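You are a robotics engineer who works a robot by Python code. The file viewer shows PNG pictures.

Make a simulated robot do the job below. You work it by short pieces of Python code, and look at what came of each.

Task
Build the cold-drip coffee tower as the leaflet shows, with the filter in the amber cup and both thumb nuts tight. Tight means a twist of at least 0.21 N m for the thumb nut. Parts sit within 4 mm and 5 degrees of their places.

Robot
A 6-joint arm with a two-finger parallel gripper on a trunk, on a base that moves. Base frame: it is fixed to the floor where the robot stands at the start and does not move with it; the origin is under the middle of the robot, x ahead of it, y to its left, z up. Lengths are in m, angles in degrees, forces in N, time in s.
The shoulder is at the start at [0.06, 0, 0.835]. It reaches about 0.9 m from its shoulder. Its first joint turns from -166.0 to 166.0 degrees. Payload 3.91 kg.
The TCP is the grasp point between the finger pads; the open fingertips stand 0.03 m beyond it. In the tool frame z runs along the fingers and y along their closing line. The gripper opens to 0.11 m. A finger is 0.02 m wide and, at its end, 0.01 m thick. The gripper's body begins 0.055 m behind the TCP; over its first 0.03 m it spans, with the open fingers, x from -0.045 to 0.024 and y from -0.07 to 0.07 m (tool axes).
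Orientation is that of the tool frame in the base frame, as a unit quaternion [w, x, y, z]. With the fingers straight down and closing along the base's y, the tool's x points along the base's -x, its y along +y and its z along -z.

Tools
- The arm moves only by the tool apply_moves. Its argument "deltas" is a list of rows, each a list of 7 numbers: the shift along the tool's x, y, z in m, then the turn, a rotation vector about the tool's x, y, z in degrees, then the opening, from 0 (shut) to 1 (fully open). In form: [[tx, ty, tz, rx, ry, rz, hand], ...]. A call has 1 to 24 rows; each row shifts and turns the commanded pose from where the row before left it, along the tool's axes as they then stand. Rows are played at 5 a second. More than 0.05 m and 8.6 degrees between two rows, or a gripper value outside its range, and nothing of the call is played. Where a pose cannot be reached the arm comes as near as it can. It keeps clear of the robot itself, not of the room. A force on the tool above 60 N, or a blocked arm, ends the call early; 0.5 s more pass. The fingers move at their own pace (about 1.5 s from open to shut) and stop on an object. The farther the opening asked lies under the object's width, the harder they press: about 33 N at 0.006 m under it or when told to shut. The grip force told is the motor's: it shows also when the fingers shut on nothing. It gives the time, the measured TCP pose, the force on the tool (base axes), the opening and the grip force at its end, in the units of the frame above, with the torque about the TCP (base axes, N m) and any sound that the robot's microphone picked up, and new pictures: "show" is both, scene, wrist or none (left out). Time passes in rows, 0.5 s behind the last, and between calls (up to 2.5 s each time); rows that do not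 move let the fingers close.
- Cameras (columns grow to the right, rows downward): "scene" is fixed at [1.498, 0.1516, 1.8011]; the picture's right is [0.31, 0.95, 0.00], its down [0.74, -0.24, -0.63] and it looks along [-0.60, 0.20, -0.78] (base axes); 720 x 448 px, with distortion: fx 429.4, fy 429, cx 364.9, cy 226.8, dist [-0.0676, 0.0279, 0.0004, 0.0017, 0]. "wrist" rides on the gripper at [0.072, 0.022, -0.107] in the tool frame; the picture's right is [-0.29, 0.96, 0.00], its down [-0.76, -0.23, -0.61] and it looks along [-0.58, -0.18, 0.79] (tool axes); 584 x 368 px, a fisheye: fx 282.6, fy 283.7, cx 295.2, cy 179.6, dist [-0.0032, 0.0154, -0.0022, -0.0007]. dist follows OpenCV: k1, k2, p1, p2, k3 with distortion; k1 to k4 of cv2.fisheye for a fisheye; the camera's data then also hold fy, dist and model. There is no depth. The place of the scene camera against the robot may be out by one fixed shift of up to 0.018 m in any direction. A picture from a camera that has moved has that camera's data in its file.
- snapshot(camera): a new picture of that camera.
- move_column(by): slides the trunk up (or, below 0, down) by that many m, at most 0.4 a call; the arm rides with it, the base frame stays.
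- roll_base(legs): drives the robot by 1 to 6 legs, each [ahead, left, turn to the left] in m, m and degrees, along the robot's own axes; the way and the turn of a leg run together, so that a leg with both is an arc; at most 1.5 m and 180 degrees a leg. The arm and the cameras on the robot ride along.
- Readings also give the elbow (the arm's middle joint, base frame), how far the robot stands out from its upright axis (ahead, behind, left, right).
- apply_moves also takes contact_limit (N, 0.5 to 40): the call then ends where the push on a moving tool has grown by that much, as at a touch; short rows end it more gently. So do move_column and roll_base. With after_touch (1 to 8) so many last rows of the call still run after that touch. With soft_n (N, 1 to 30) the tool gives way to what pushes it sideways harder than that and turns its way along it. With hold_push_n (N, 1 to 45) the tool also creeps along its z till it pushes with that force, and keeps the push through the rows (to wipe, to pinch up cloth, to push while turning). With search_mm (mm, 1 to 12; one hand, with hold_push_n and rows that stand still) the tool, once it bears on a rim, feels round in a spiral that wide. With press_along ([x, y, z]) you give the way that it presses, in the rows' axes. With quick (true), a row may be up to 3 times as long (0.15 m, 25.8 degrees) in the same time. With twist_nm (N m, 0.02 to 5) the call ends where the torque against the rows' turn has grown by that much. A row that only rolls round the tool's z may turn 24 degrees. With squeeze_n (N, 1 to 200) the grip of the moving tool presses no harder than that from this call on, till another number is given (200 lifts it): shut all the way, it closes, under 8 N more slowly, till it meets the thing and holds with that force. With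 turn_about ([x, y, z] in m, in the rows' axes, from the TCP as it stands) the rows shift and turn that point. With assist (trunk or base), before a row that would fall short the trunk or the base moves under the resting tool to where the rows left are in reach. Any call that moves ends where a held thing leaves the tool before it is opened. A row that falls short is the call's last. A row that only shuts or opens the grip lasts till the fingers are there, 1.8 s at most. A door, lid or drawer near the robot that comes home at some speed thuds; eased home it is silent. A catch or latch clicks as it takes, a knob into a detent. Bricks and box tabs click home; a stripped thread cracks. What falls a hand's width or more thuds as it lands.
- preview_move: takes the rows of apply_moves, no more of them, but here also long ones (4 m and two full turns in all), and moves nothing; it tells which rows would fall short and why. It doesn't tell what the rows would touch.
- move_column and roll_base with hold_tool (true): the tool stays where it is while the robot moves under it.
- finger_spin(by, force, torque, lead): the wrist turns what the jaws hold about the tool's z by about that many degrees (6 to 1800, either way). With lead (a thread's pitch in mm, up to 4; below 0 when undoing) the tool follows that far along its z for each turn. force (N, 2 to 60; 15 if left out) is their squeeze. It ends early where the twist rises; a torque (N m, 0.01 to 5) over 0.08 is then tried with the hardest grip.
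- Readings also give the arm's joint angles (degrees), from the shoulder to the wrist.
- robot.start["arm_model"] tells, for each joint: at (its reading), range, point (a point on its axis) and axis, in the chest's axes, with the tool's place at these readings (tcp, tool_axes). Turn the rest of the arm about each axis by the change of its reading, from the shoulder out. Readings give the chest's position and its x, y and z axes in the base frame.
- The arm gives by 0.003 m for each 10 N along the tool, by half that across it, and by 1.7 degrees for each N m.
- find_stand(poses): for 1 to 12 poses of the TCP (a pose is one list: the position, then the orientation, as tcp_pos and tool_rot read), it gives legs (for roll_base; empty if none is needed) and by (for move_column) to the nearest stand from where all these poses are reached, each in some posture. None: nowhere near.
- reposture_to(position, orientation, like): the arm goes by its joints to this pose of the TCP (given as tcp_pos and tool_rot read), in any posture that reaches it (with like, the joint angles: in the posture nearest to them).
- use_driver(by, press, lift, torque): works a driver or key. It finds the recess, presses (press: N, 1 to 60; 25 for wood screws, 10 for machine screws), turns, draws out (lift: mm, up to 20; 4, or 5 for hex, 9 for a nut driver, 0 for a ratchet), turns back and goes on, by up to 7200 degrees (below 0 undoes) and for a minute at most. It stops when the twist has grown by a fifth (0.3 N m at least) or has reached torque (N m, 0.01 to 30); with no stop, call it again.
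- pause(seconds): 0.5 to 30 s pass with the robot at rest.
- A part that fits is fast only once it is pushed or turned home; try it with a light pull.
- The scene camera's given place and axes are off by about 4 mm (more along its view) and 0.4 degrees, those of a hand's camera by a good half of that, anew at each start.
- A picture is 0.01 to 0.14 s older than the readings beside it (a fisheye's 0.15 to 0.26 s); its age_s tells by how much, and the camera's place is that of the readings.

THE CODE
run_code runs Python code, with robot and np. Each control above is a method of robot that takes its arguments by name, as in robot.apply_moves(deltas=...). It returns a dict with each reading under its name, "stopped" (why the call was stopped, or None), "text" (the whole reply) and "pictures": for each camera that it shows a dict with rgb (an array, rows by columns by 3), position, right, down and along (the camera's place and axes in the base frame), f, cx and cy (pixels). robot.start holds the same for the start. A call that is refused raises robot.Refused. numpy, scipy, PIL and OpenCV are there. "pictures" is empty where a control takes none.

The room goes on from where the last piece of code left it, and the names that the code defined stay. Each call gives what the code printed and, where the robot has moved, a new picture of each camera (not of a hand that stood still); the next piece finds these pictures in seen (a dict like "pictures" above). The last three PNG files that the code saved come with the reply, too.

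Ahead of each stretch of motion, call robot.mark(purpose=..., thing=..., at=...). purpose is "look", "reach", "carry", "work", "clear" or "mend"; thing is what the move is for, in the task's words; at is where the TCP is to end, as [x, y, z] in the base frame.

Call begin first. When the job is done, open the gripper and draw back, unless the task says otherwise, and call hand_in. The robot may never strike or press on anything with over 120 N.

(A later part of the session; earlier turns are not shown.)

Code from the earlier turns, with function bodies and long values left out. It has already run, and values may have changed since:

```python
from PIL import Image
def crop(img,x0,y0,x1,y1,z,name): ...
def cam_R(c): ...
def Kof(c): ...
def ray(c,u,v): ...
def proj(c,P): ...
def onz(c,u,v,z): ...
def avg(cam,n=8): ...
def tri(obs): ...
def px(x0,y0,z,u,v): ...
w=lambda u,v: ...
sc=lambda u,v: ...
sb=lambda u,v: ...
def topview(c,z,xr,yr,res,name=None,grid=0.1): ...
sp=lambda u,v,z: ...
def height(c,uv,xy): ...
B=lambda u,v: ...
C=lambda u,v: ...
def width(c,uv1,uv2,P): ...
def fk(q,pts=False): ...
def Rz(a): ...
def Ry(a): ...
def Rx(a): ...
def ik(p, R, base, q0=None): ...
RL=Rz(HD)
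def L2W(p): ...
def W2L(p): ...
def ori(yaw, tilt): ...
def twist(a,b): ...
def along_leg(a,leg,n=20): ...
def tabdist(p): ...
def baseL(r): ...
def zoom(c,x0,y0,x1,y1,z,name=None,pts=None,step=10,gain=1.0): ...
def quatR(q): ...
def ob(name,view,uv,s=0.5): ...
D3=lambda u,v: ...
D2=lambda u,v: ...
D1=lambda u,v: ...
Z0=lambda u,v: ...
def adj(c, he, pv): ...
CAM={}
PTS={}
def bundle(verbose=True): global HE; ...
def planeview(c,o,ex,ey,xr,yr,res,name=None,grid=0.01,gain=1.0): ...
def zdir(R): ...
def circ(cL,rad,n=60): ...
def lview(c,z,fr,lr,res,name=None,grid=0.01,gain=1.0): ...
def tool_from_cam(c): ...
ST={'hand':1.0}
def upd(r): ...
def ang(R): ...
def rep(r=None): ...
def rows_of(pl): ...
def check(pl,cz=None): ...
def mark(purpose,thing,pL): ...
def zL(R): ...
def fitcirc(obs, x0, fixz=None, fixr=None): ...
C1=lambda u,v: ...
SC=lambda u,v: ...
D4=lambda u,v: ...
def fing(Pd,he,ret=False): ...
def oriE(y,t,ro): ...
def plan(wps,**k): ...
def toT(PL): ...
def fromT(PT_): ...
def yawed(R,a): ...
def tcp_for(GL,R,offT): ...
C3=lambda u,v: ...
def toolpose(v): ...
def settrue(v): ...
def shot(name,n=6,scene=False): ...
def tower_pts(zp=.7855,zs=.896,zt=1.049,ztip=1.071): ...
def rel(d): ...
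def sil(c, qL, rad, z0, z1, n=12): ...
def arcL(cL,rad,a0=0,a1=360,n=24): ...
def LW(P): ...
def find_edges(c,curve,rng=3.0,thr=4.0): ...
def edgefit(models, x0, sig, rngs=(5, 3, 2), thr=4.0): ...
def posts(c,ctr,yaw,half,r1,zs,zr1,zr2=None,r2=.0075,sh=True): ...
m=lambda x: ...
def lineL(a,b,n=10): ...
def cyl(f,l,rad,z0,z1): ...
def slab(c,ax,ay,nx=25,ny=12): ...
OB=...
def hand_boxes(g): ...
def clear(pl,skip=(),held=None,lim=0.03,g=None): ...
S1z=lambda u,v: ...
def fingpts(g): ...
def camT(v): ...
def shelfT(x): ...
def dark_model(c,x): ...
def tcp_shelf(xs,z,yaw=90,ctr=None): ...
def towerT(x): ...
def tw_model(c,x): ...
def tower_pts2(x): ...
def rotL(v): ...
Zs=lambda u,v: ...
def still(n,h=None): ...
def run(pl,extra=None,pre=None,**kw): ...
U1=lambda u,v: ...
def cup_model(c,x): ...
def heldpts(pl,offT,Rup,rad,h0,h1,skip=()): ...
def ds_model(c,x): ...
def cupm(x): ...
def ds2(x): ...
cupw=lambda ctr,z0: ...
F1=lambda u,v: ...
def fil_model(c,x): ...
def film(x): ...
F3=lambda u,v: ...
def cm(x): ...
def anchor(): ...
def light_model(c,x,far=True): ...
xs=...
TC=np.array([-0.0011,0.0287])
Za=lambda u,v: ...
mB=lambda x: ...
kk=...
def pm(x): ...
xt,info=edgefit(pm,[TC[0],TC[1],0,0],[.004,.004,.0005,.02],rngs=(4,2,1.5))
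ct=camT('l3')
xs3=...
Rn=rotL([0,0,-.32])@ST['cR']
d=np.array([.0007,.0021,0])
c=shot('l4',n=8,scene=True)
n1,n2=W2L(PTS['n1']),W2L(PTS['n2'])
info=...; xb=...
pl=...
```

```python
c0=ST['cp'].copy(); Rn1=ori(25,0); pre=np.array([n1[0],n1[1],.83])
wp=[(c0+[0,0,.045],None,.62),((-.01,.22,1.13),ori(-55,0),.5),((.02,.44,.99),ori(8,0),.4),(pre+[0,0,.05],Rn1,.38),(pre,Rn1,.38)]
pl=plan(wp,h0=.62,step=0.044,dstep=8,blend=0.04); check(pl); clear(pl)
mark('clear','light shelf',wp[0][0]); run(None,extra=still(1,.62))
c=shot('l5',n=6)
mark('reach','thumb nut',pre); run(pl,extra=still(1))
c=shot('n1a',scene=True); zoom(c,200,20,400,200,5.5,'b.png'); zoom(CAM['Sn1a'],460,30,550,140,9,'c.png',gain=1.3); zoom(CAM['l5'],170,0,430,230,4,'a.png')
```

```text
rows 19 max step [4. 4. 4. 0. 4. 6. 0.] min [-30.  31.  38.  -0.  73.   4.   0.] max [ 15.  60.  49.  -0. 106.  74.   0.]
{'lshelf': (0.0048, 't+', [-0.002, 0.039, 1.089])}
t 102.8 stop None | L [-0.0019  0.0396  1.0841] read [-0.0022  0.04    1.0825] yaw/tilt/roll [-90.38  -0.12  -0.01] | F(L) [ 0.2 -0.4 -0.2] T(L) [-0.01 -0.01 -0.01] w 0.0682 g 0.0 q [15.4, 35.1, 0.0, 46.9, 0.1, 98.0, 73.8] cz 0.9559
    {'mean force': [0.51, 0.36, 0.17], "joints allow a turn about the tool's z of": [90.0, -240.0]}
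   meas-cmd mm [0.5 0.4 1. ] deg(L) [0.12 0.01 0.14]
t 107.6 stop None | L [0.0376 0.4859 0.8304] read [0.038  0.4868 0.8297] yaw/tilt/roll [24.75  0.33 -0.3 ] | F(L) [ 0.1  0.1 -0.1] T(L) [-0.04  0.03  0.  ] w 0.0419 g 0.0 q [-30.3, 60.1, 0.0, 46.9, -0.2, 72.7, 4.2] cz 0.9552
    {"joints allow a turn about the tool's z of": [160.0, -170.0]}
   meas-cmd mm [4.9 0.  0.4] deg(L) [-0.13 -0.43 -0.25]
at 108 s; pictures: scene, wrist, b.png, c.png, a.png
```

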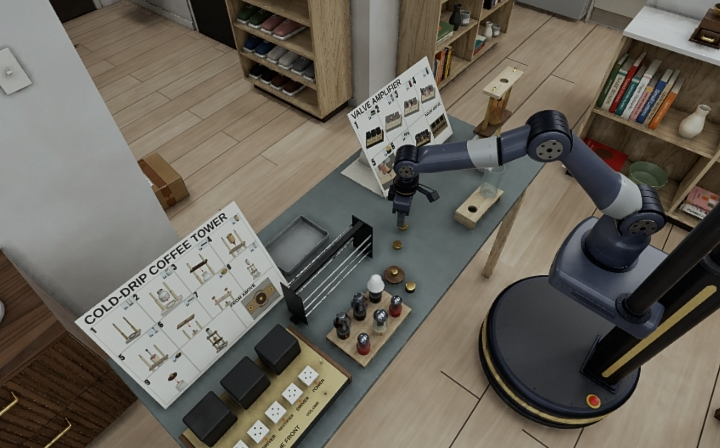

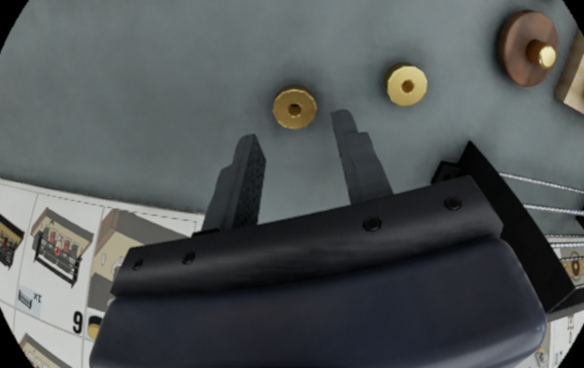

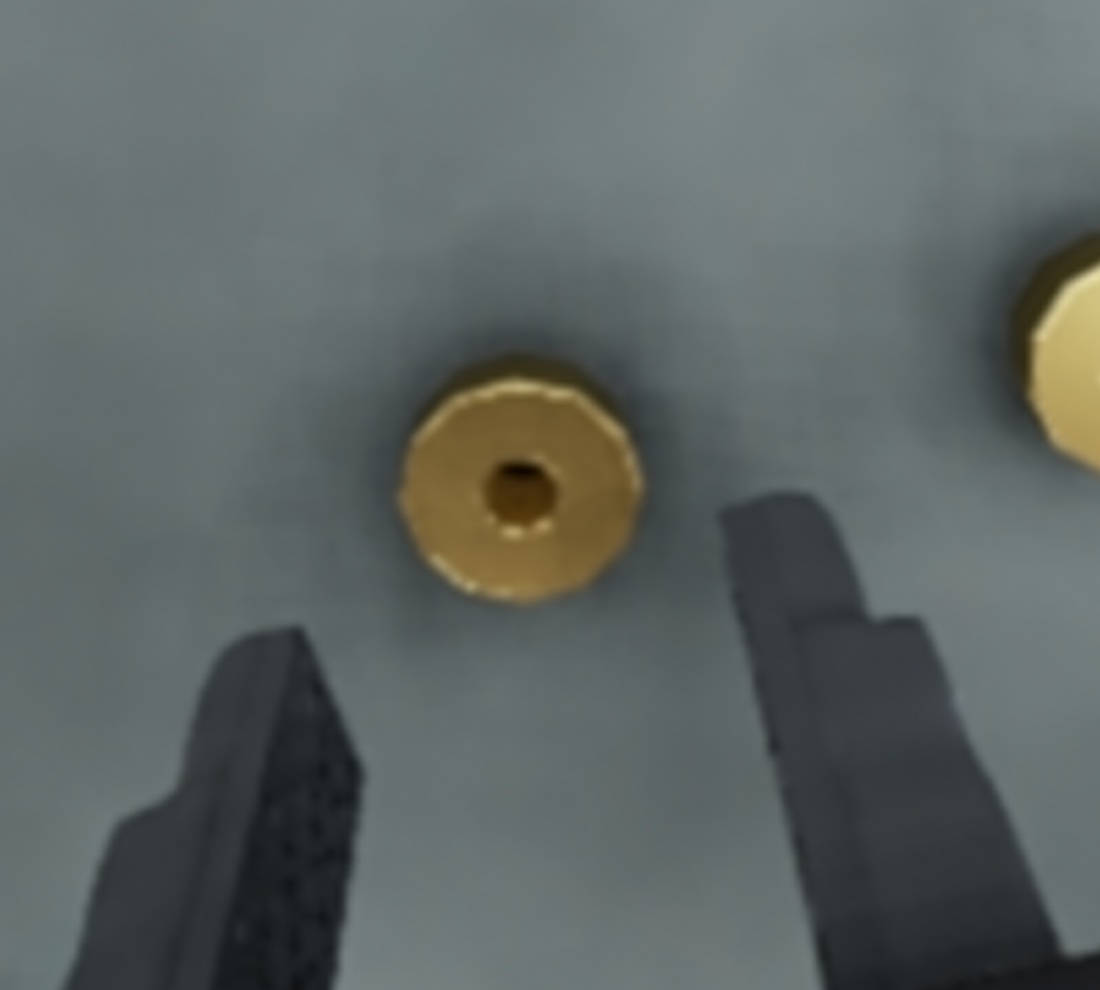

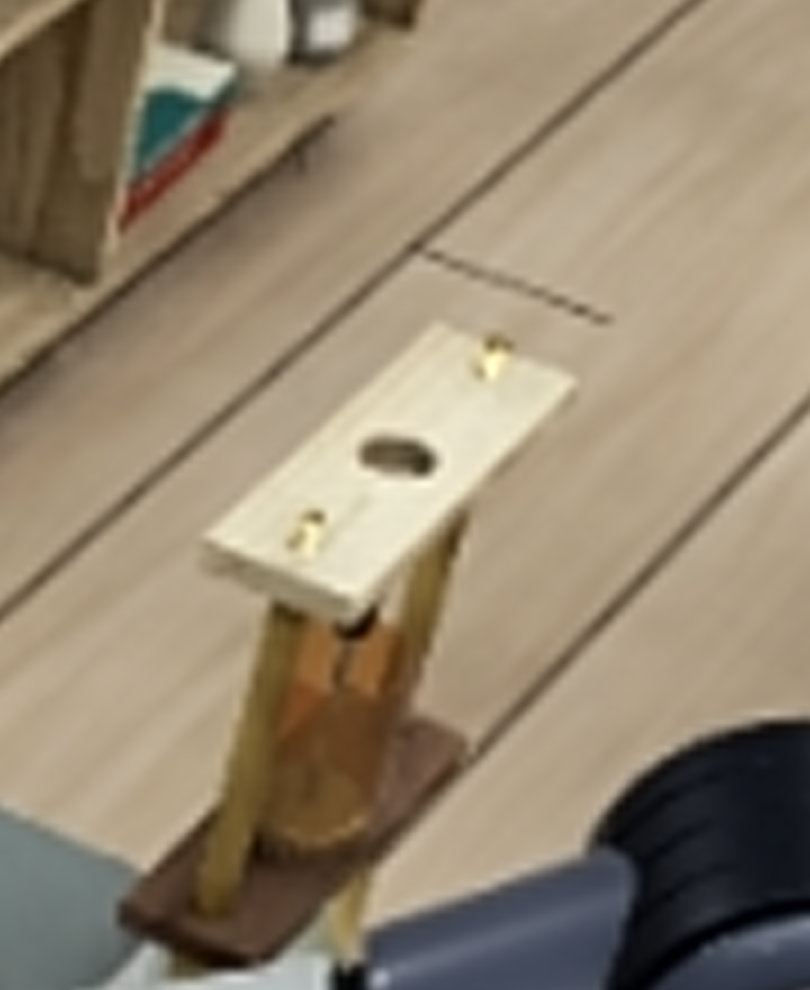

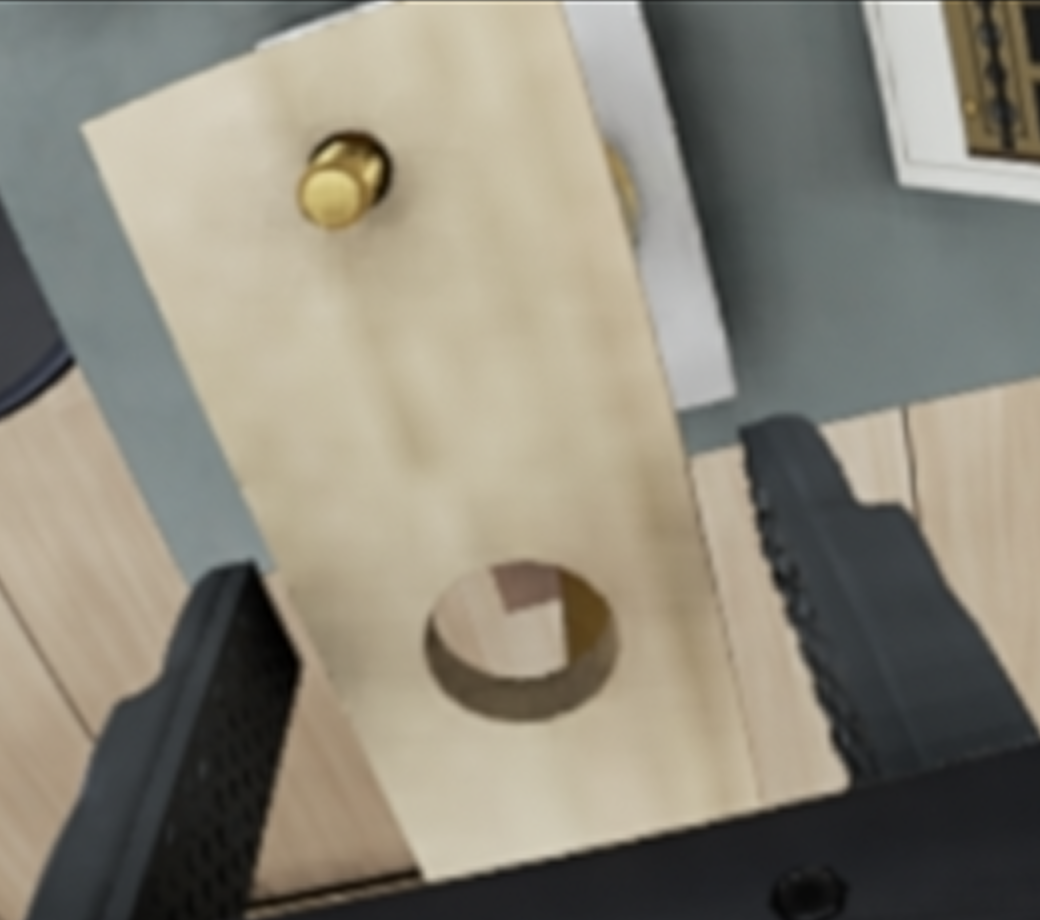

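```python
ST['cR']=rotL([-.06,-.35,-.17])@ST['cR']; ST['cp']=W2L(ST['p'])
N1=lambda u,v:px(200,20,5.5,u,v)
ob('n1','n1a',N1(521,492),.3); ob('n2','n1a',(407,85.7),.6); ob('lidk','n1a',(547.5,55.5),1.0)
c=CAM['n1a']
for nn,nm in((n1,'n1'),(n2,'n2')):
    x,info=edgefit(lambda x:[(c,arcL((x[0],x[1],.774),x[2],n=20))],[nn[0],nn[1],.0043],[.004,.004,.0005],rngs=(4,3,2)); print(x,info); ob(nm,'n1a',proj(c,L2W((x[0],x[1],.774)))[0],.3)
bundle(['n1','n2','lidk']); settrue('n1a'); rep()
for nm in('n1','n2'): print(nm,(PTS[nm]-ST['p'])@ST['R'])
c=CAM['n1a']; n1=W2L(PTS['n1'])
zoom(c,262,75,328,141,15,'a.png',pts=[(LW(np.vstack([arcL(n1,.014,n=48),arcL(n1,.0043),arcL(n1-[0,0,.014],.014,140,230)])),(255,0,0))]); print(ang(ST['cR']))
```

```text
[0.0333 0.4838 0.004 ] {'n': 20, 'med': 0.1, 'out': 0}
[0.0045 0.5521 0.0042] {'n': 20, 'med': 0.08, 'out': 0}
HE mm [-1.4134  0.0701 -2.4294] deg [-0.2618  0.1382 -0.1305] sd [0.2788 0.497  0.7324] [0.0765 0.0646 0.0755]
0 [-0.1  0.2 -0.1] [-0.    0.02  0.02] rms 0.32 []
S [ 7.8 -2.7 -4.9] [-0.34 -0.26  0.45] rms 0.3 [('glH', [-1.2, 0.4])]
c1 [ 0.5 -0.7 -0.5] [-0.01 -0.03  0.02] rms 0.4 []
c2 [-0.3 -0.2  0.4] [-0.    0.01  0.02] rms 0.31 []
c3 [ 0.4  1.3 -0.1] [ 0.01 -0.03 -0.06] rms 0.29 []
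c4 [-0.8  1.1 -1.3] [ 0.06 -0.   -0.03] rms 0.06 []
c5 [ 0.4 -0.3  0.1] [-0.01 -0.01  0.02] rms 0.02 []
c6 [ 1.  -0.5  0.3] [-0.03  0.01  0.03] rms 0.17 []
d1 [ 0.3 -0.3  0.2] [-0.04 -0.05 -0.02] rms 0.27 []
d2 [-0.1 -0.2 -0.1] [-0.03  0.04 -0.02] rms 0.31 []
d3 [-0.1 -0.7 -0.1] [-0.01 -0.03  0.1 ] rms 0.34 [('topB', [1.1, -0.7])]
d4 [-0.4 -0.1  0.5] [0.01 0.01 0.03] rms 0.33 []
f1 [ 0.1  0.8 -0.1] [ 0.03  0.01 -0.02] rms 0.32 []
f2 [-0.1  0.6 -0.6] [ 0.02 -0.   -0.01] rms 0.24 []
f3 [ 0.6  0.4 -0.7] [ 0.03 -0.    0.01] rms 0.22 []
l1 [-0.1 -0.5 -0.2] [-0.01  0.01  0.  ] rms 0.05 []
l2 [-0.8  0.2  0.6] [-0.    0.02 -0.01] rms 0.31 []
n1a [ 0.7 -1.3 -0.2] [-0.02 -0.01  0.02] rms 0.13 []
s1 [-0.9  0.6  0.7] [ 0.02  0.05 -0.04] rms 0.24 []
u1 [-0.3 -0.2  1.3] [-0.05  0.02  0.01] rms 0.34 []
n1 [0.033  0.4853 0.775 ] [0.7 0.5 1.1]
n2 [0.0046 0.5534 0.7743] [0.7 0.6 1.1]
lidk [-0.0508  0.6432  0.7902] [0.9 1.1 1.6]
t 107.6 stop None | L [0.0377 0.4874 0.8303] read [0.038  0.4868 0.8297] yaw/tilt/roll [24.77  0.35 -0.28] | F(L) [ 0.1  0.1 -0.1] T(L) [-0.04  0.03  0.  ] w 0.0419 g 0.0 q [-30.3, 60.1, 0.0, 46.9, -0.2, 72.7, 4.2] cz 0.9552
    {"joints allow a turn about the tool's z of": [160.0, -170.0]}
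n1 [0.0055 0.0004 0.0552]
n2 [0.0028 0.0741 0.0556]
[24.8305  0.2921 -0.2019]
at 108 s; pictures: a.png
```

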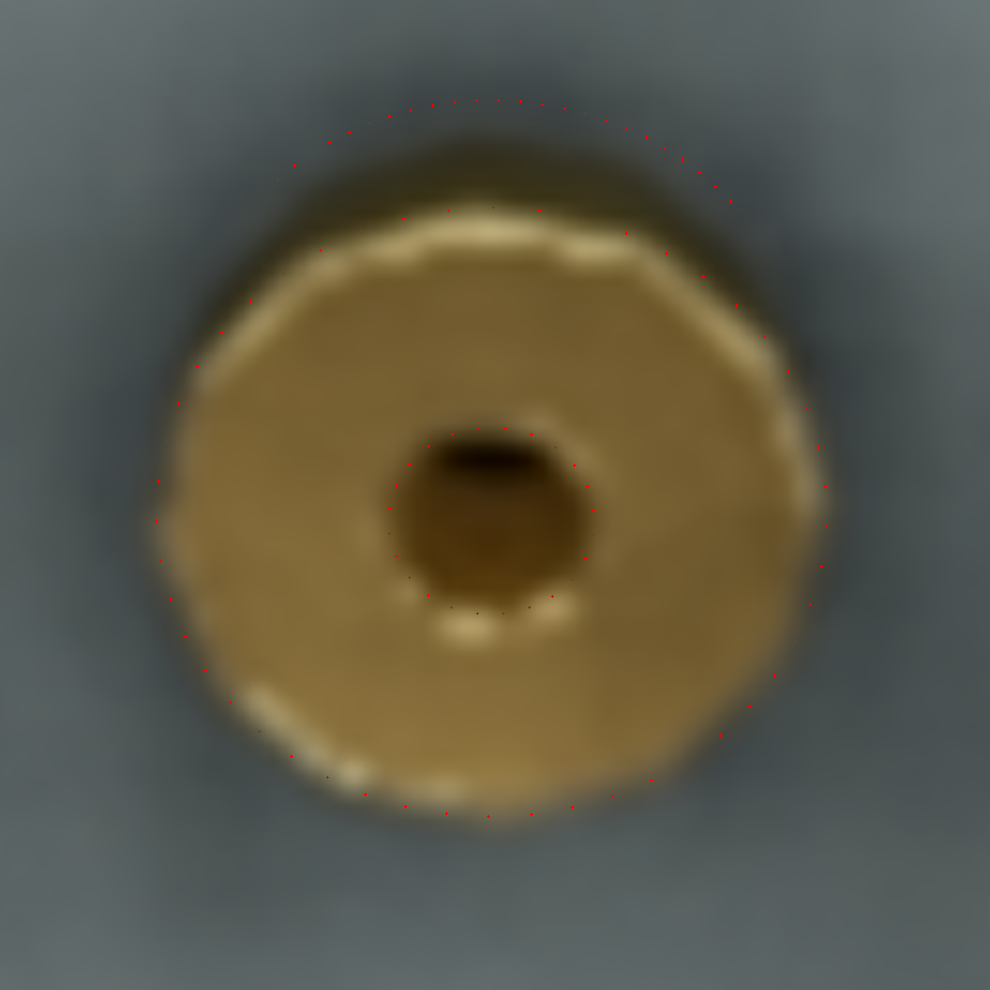

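```python
d=n1+[0,0,.0185]-W2L(ST['p']); print(d); Rn=ori(24.8,0)
mark('reach','thumb nut',rel(d))
pl=plan([(rel(d*[1,1,.6]),Rn,.36),(rel(d),Rn,.35)],step=0.015,blend=0.008)
run(pl,extra=still(1)+still(2,0.0),squeeze_n=200)
shot('n1b'); ct=camT('n1b')
def nutT(x): return [(ct,arcL((x[0],x[1],x[2]),.0041,n=20)),(ct,arcL((x[0],x[1],x[2]),.0138,-40,40,12)),(ct,arcL((x[0],x[1],x[2]),.0138,140,220,12))]
xn,info=edgefit(nutT,[0,0,.019],[.003,.003,.001],rngs=(4,3,2)); print(xn,info)
zoom(ct,250,100,350,190,11,'a.png',pts=[(LW(np.vstack([k for _,k in nutT(xn)])),(255,0,0)),(LW(arcL((0,0,.019),.0041)),(0,255,0))],gain=1.3)
```

```text
[-0.0048 -0.002  -0.0367]
t 109.4 stop None | L [0.0326 0.4852 0.793 ] read [0.0307 0.4849 0.7934] yaw/tilt/roll [24.74  0.02  0.19] | F(L) [ 0.2  0.6 -0.3] T(L) [-0.01  0.02  0.03] w 0.0264 g 33.5 q [-30.2, 62.2, 0.0, 49.7, 0.3, 68.0, 4.0] cz 0.9552
    {'mean force': [0.11, 0.0, 0.07], "joints allow a turn about the tool's z of": [160.0, -170.0]}
   meas-cmd mm [-0.3  1.4 -0.8] deg(L) [ 0.18  0.06 -0.06]
[-0.001  -0.0002  0.0186] {'n': 44, 'med': 0.16, 'out': 3}
at 109 s; pictures: scene, wrist, a.png
```

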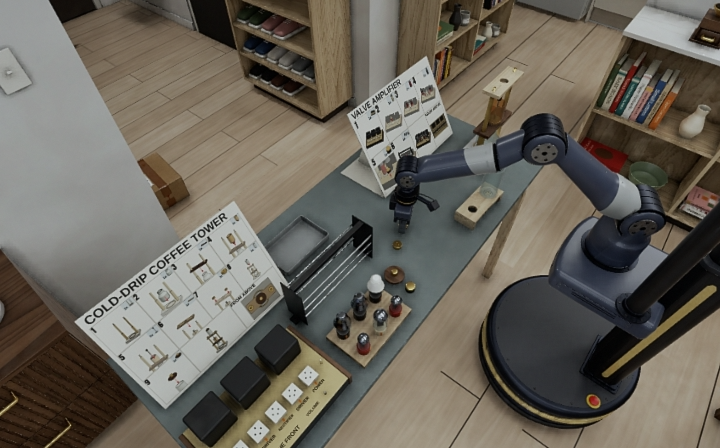

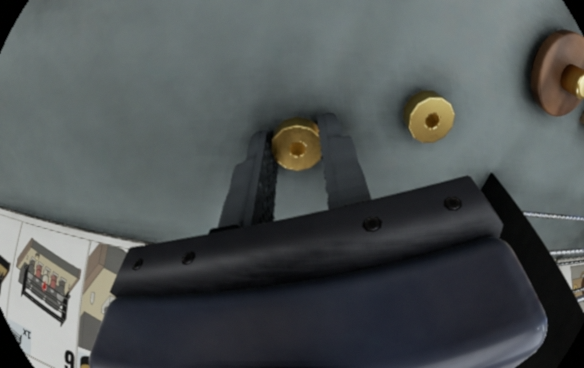

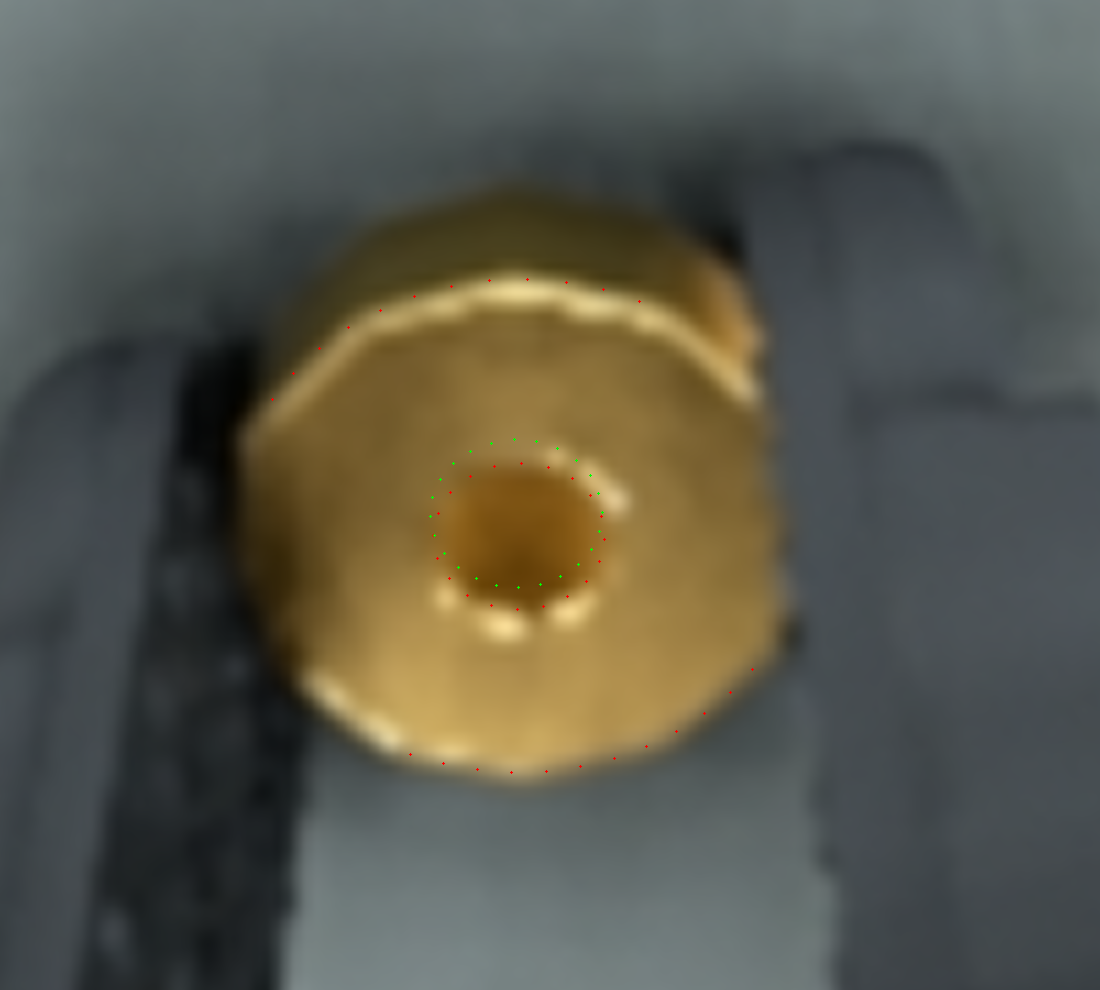

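```python
nut_T=xn.copy(); pB=np.array([TC[0]-.0003,TC[1]-.068]); pA=np.array([TC[0]+.0003,TC[1]+.068])
Rb=ori(100,0); tB=np.r_[pB,0]-RL.T@Rb@nut_T*[1,1,0]; tB[2]=1.072+.0326+.05
mark('carry','thumb nut',tB)
p_before=W2L(ST['p']); r=robot.move_column(by=0.135); upd(r); rep(); ST['cp']=ST['cp']+[0,0,.135]
print(W2L(ST['p'])-ST['cp'])
wp=[((.02,.40,1.07),ori(35,0)),((0,.2,1.165),ori(62,0)),(tB,Rb)]
pl=plan(wp,step=0.044,blend=0.08); check(pl); clear(pl,g=.028)
run(pl,extra=still(1))
c=shot('n1c',n=8,scene=True); zoom(c,200,30,400,220,5.5,'b.png'); zoom(CAM['Sn1c'],460,0,560,110,9,'c.png',gain=1.3)
```

```text
t 111.6 stop None | L [0.0335 0.4843 0.928 ] read [0.0322 0.4849 0.9274] yaw/tilt/roll [24.83 -0.1   0.19] | F(L) [ 0.7 -0.2 -0.6] T(L) [-0.02  0.01  0.02] w 0.0264 g 33.0 q [-30.2, 62.2, 0.0, 49.7, 0.3, 68.0, 4.0] cz 1.0907
[ 0.0007  0.0005 -0.0007]
rows 16 max step [ 5.  4.  3.  0.  3. 11.  0.] min [ -29.   33.   48.   -0.   69. -125.    0.] max [23. 61. 61. -0. 91.  2.  0.]
{}
t 115.6 stop None | L [-0.0023 -0.0401  1.1531] read [-0.0023 -0.0406  1.1535] yaw/tilt/roll [100.    -0.1    0.08] | F(L) [ 0.7  0.  -0.7] T(L) [0.02 0.02 0.  ] w 0.0264 g 32.9 q [23.3, 40.3, 0.0, 49.5, -0.1, 90.3, -124.6] cz 1.0905
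    {"joints allow a turn about the tool's z of": [290.0, -40.0]}
   meas-cmd mm [-0.9  0.3 -1.5] deg(L) [-0.11  0.06 -0.  ]
at 116 s; pictures: scene, wrist, b.png, c.png
```

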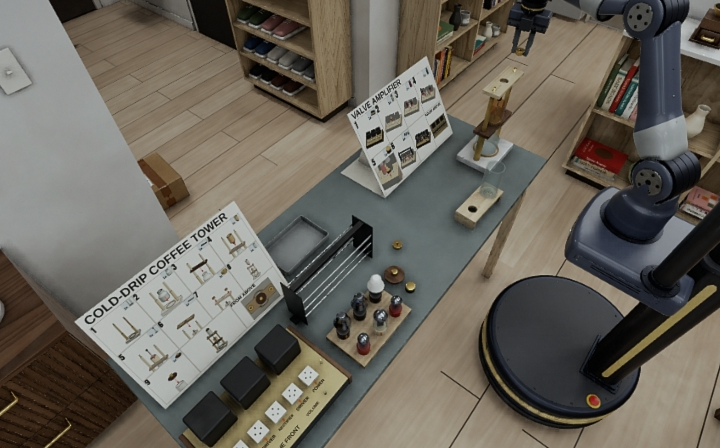

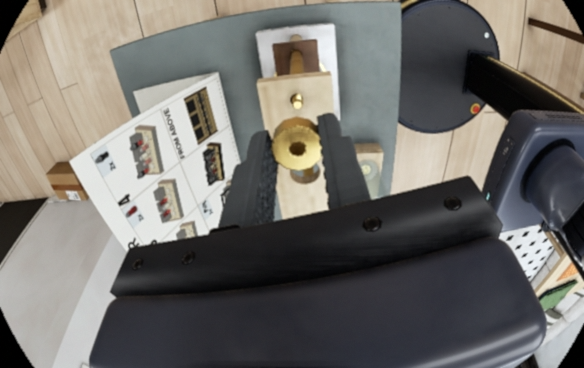

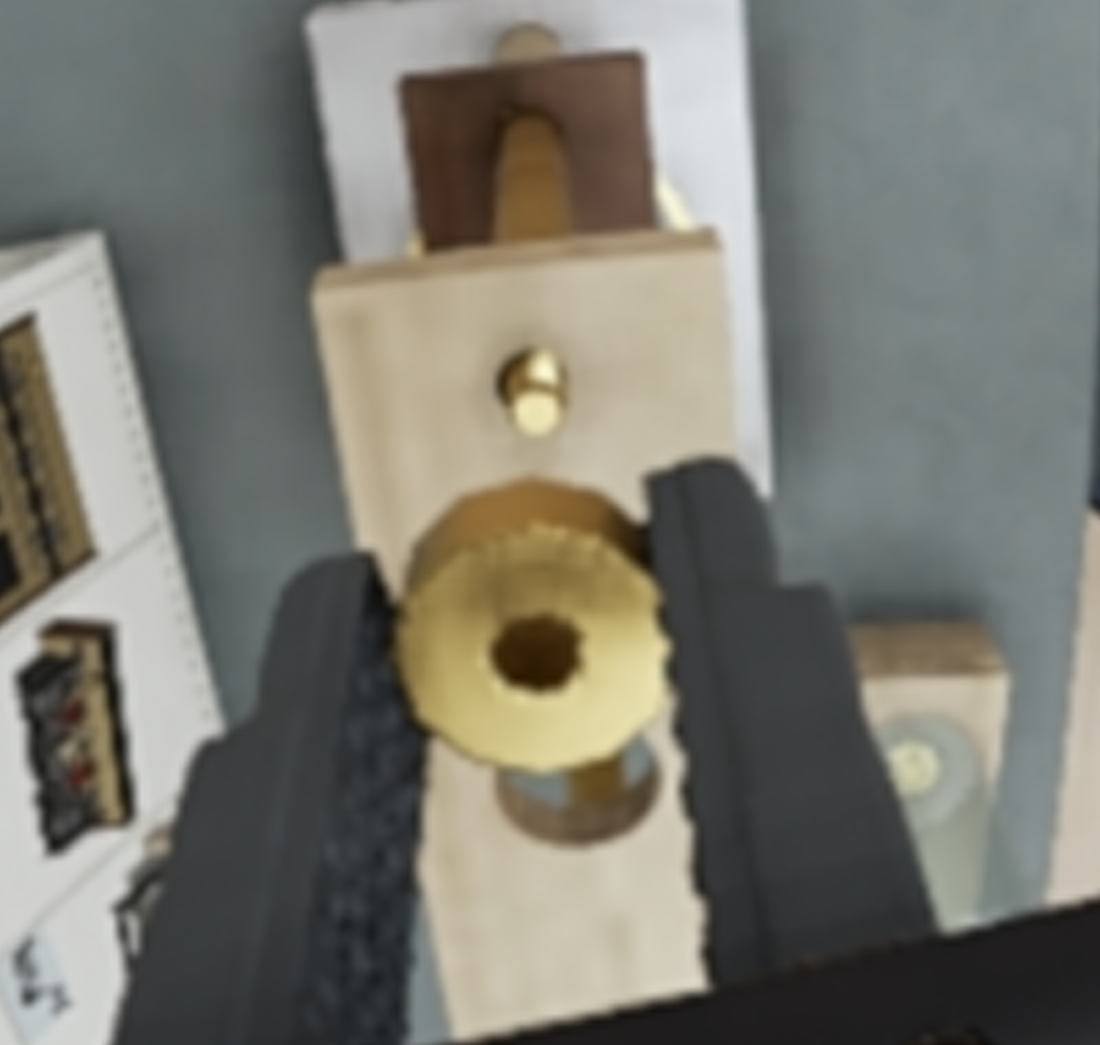

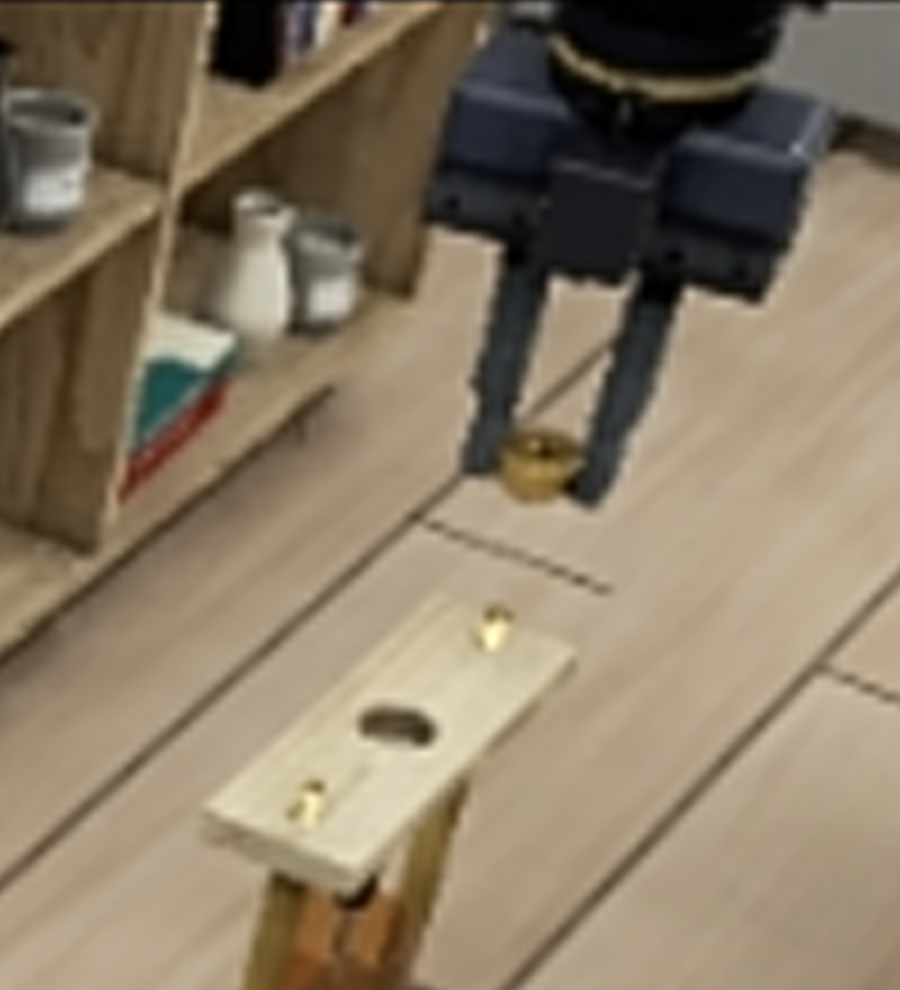

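```python
def ls_model(c,x,end=-1):
    T=towerT(x)
    return [(c,T(lineL((s*.028,end*.083,0),(s*.028,end*.062,0),8))) for s in(1,-1)]+[(c,T(lineL((-.025,end*.085,-.0105),(.025,end*.085,-.0105),14))),(c,T(arcL((0,0,0),.0134,*( (40,140) if end<0 else (220,320)),n=12)))]
xl3,info=edgefit(lambda x:ls_model(c,x),[TC[0],TC[1],1.059,0],[.003,.003,.002,.006],rngs=(4,2,1.5)); print(xl3,info, 'hole B',towerT(xl3)([[0,-.068,0]]))
zt=xl3[2]+0.013
xtip,info=edgefit(lambda x:[(c,arcL((x[0],x[1],zt),x[2],n=20))],[pB[0],pB[1],.0031],[.003,.003,.0003],rngs=(2.5,1.5)); print('tip',xtip,info)
ct=camT('n1c'); xn,info=edgefit(nutT,nut_T,[.002,.002,.0003],rngs=(3,2)); print(xn,info)
print('nut',fromT(xn+[0,0,.014]))
zoom(c,250,65,345,190,8.5,'a.png',pts=[(LW(np.vstack([k for _,k in ls_model(c,xl3)]+[arcL((xtip[0],xtip[1],zt),.003),arcL(towerT(xl3)([[0,-.068,0]])[0],.0046)])),(255,0,0))])
```

```text
[-0.0018  0.03    1.0603 -0.0047] {'n': 41, 'med': 0.07, 'out': 0} hole B [[-0.0021 -0.038   1.0603]]
tip [-0.0029 -0.0386  0.0028] {'n': 20, 'med': 0.14, 'out': 0}
[-0.0011 -0.      0.0187] {'n': 42, 'med': 0.31, 'out': 6}
nut [-0.0025 -0.039   1.1205]
at 116 s; pictures: a.png
```

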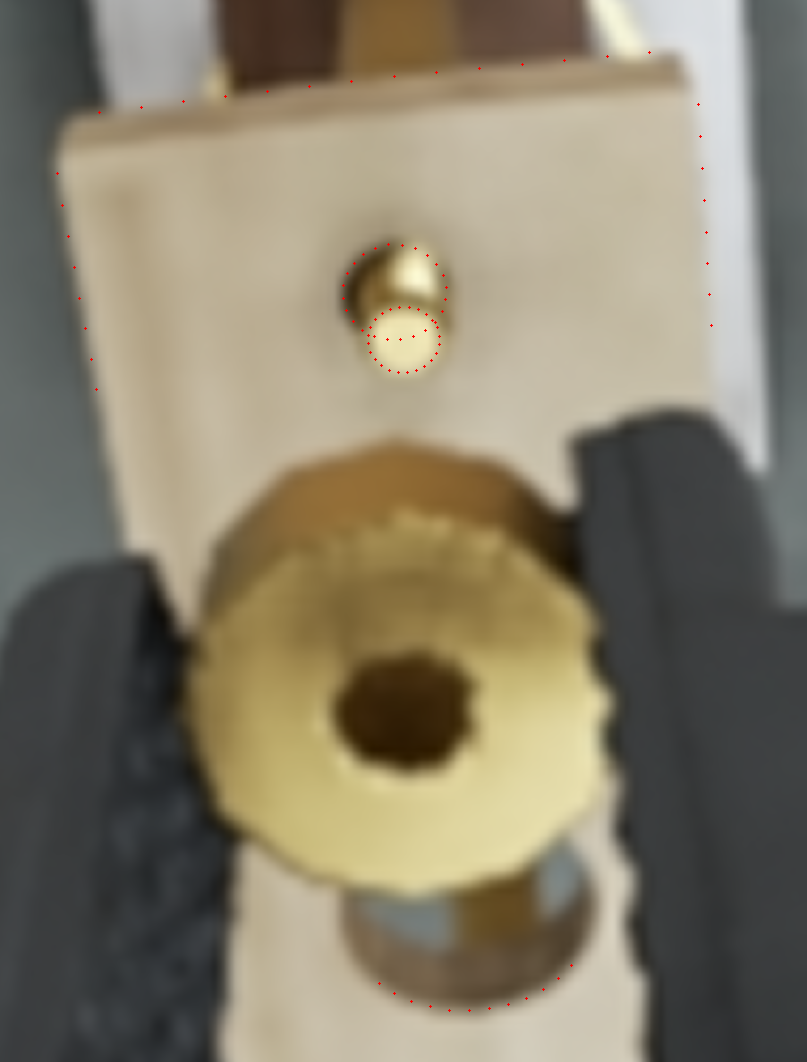

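```python
d=np.array([-.0004,.0004,0]); mark('carry','thumb nut',rel(d+[0,0,-.049]))
pl=plan([(rel(d+[0,0,-.02]),None),(rel(d+[0,0,-.058]),None)],step=0.005,blend=0.002,ease=False)
r=run(pl,contact_limit=4.0)
print('nut bottom',fromT(xn+[0,0,.014]))
c=shot('n1d',n=8,scene=True)
def ls2(c,x,end=-1):
    T=towerT(x)
    return [(c,T(lineL((s*.028,end*.083,0),(s*.028,end*.072,0),6))) for s in(1,-1)]+[(c,T(lineL((-.025,end*.085,-.0105),(.025,end*.085,-.0105),14)))]
xl4,info=edgefit(lambda x:ls2(c,x),xl3,[.003,.003,.002,.003],rngs=(4,2,1.5)); print(xl4,info,'hole B',towerT(xl4)([[0,-.068,0]]))
zoom(c,230,75,370,215,7.5,'a.png',pts=[(LW(np.vstack([k for _,k in ls2(c,xl4)])),(255,0,0))]); zoom(CAM['Sn1d'],490,40,540,100,16,'c.png',gain=1.3)
```

```text
t 118.7 stop stopped in row 12: the force on the tool changed by as much as was asked; the commanded pose now lies on the row's line, as far along as the tool got | L [-0.0024 -0.0389  1.1004] read [-0.0027 -0.0417  1.1   ] yaw/tilt/roll [99.92 -0.07 -0.09] | F(L) [ 0.7  0.1 -0.6] T(L) [-0.03 -0.05  0.04] w 0.0264 g 32.5 q [23.4, 41.6, 0.0, 56.4, -0.1, 82.0, -124.6] cz 1.0904
    {"joints allow a turn about the tool's z of": [290.0, -40.0], 'stopped in row 12': "the force on the tool changed by as much as was asked; the commanded pose now lies on the row's line, as far along as the tool got"}
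   meas-cmd mm [0. 0. 0.] deg(L) [-0.06 -0.1  -0.08]
nut bottom [-0.0025 -0.0378  1.0678]
[-0.0017  0.0303  1.0627 -0.0061] {'n': 26, 'med': 0.07, 'out': 0} hole B [[-0.0021 -0.0377  1.0627]]
at 119 s; pictures: scene, wrist, a.png, c.png
```

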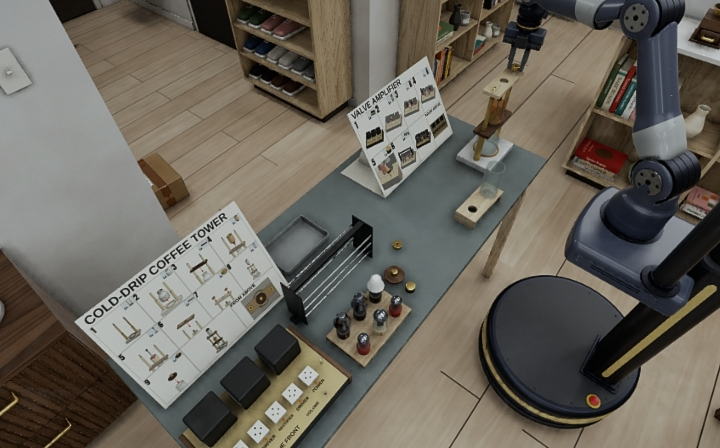

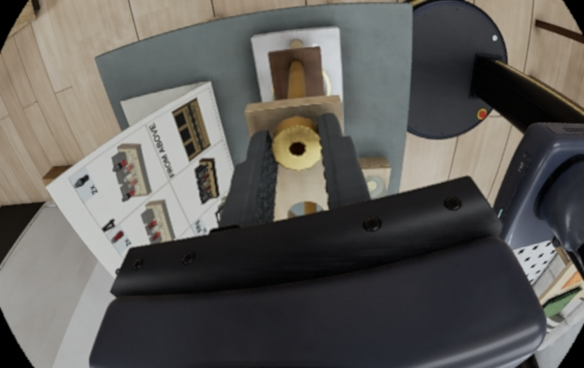

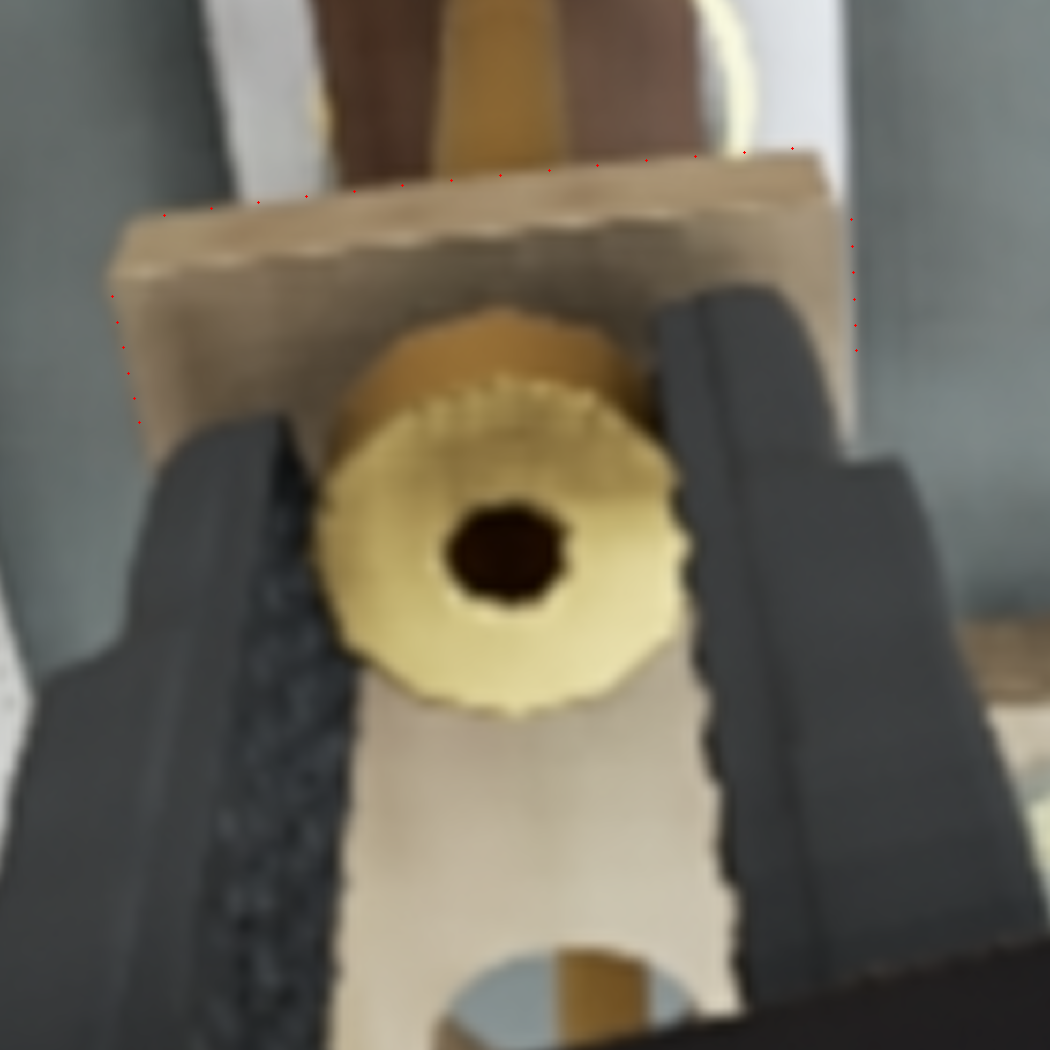

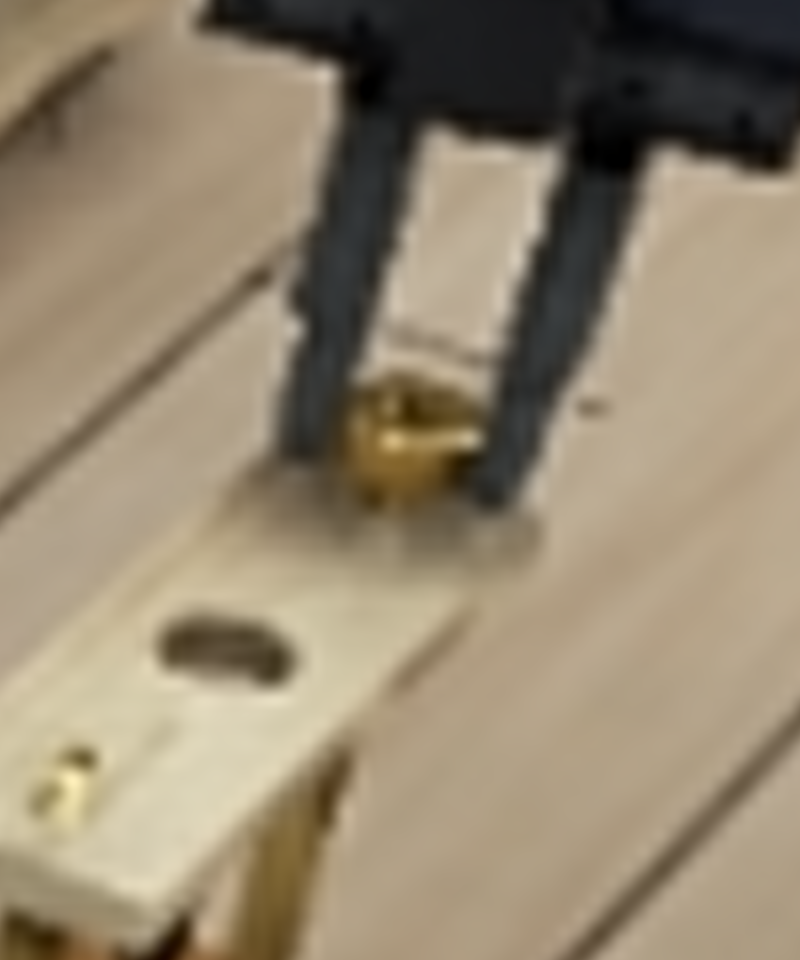

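```python
def roll_rows(total,step=20,h=None):
    n=int(np.ceil(abs(total)/step)); w_=np.ones(n+1); w_[0]=w_[-1]=0.5; w_=w_/w_.sum()*total
    return [[0,0,0,0,0,float(a),h] for a in w_]
z0=W2L(ST['p'])[2]; mark('work','thumb nut',W2L(ST['p'])-[0,0,.001])
r=run(None,extra=roll_rows(280,22),hold_push_n=4.0,twist_nm=0.18,turn_about=[-0.001,0.0,0.02])
print(r['text']); print('dz',W2L(ST['p'])[2]-z0)
c=shot('n1e',n=8,scene=True); zoom(c,200,60,400,215,5.5,'a.png'); zoom(CAM['Sn1e'],490,40,540,100,16,'c.png',gain=1.3)
```

```text
t 122.0 stop None | L [-0.0026 -0.0392  1.0999] read [-0.0027 -0.0393  1.0991] yaw/tilt/roll [179.97   0.01  -0.01] | F(L) [ 2.4 -0.9  2.7] T(L) [-0.    0.01  0.  ] w 0.0264 g 33.0 q [23.3, 41.7, 0.0, 56.4, 0.0, 81.8, 155.4] cz 1.0905
    {"joints allow a turn about the tool's z of": [10.0, -320.0]}
   meas-cmd mm [-0.2 -0.3 -0.5] deg(L) [ 0.01  0.01 -0.03]
time_s: 122.0
tcp_pos: [0.4965, 0.9632, 1.0991]
tool_rot: [0.0, -0.288, 0.957, 0.0]
force: [-2.5, -0.6, 2.7]
ft_torque: [0.01, -0.01, 0.0]
gripper_width: 0.0264
grasp_force: 33.0
joint angles: [23.3, 41.7, 0.0, 56.4, 0.0, 81.8, 155.4]
elbow: [0.8232, 1.0129, 1.3807]
joints allow a turn about the tool's z of: [10.0, -320.0]
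trunk travel left (down, up): [-0.53, 0.06]
robot x, y, heading: [1.0933, 1.0805, -147.9]
stands out: [0.665, 0.296, 0.296, 0.296]
chest position: [1.0892, 1.0813, 1.0905]
chest axes: [[-0.8455, -0.5339, -0.0009], [0.5339, -0.8455, 0.0001], [-0.0008, -0.0004, 1.0]]
dz -0.0005316244332134179
at 122 s; pictures: scene, wrist, a.png, c.png
```

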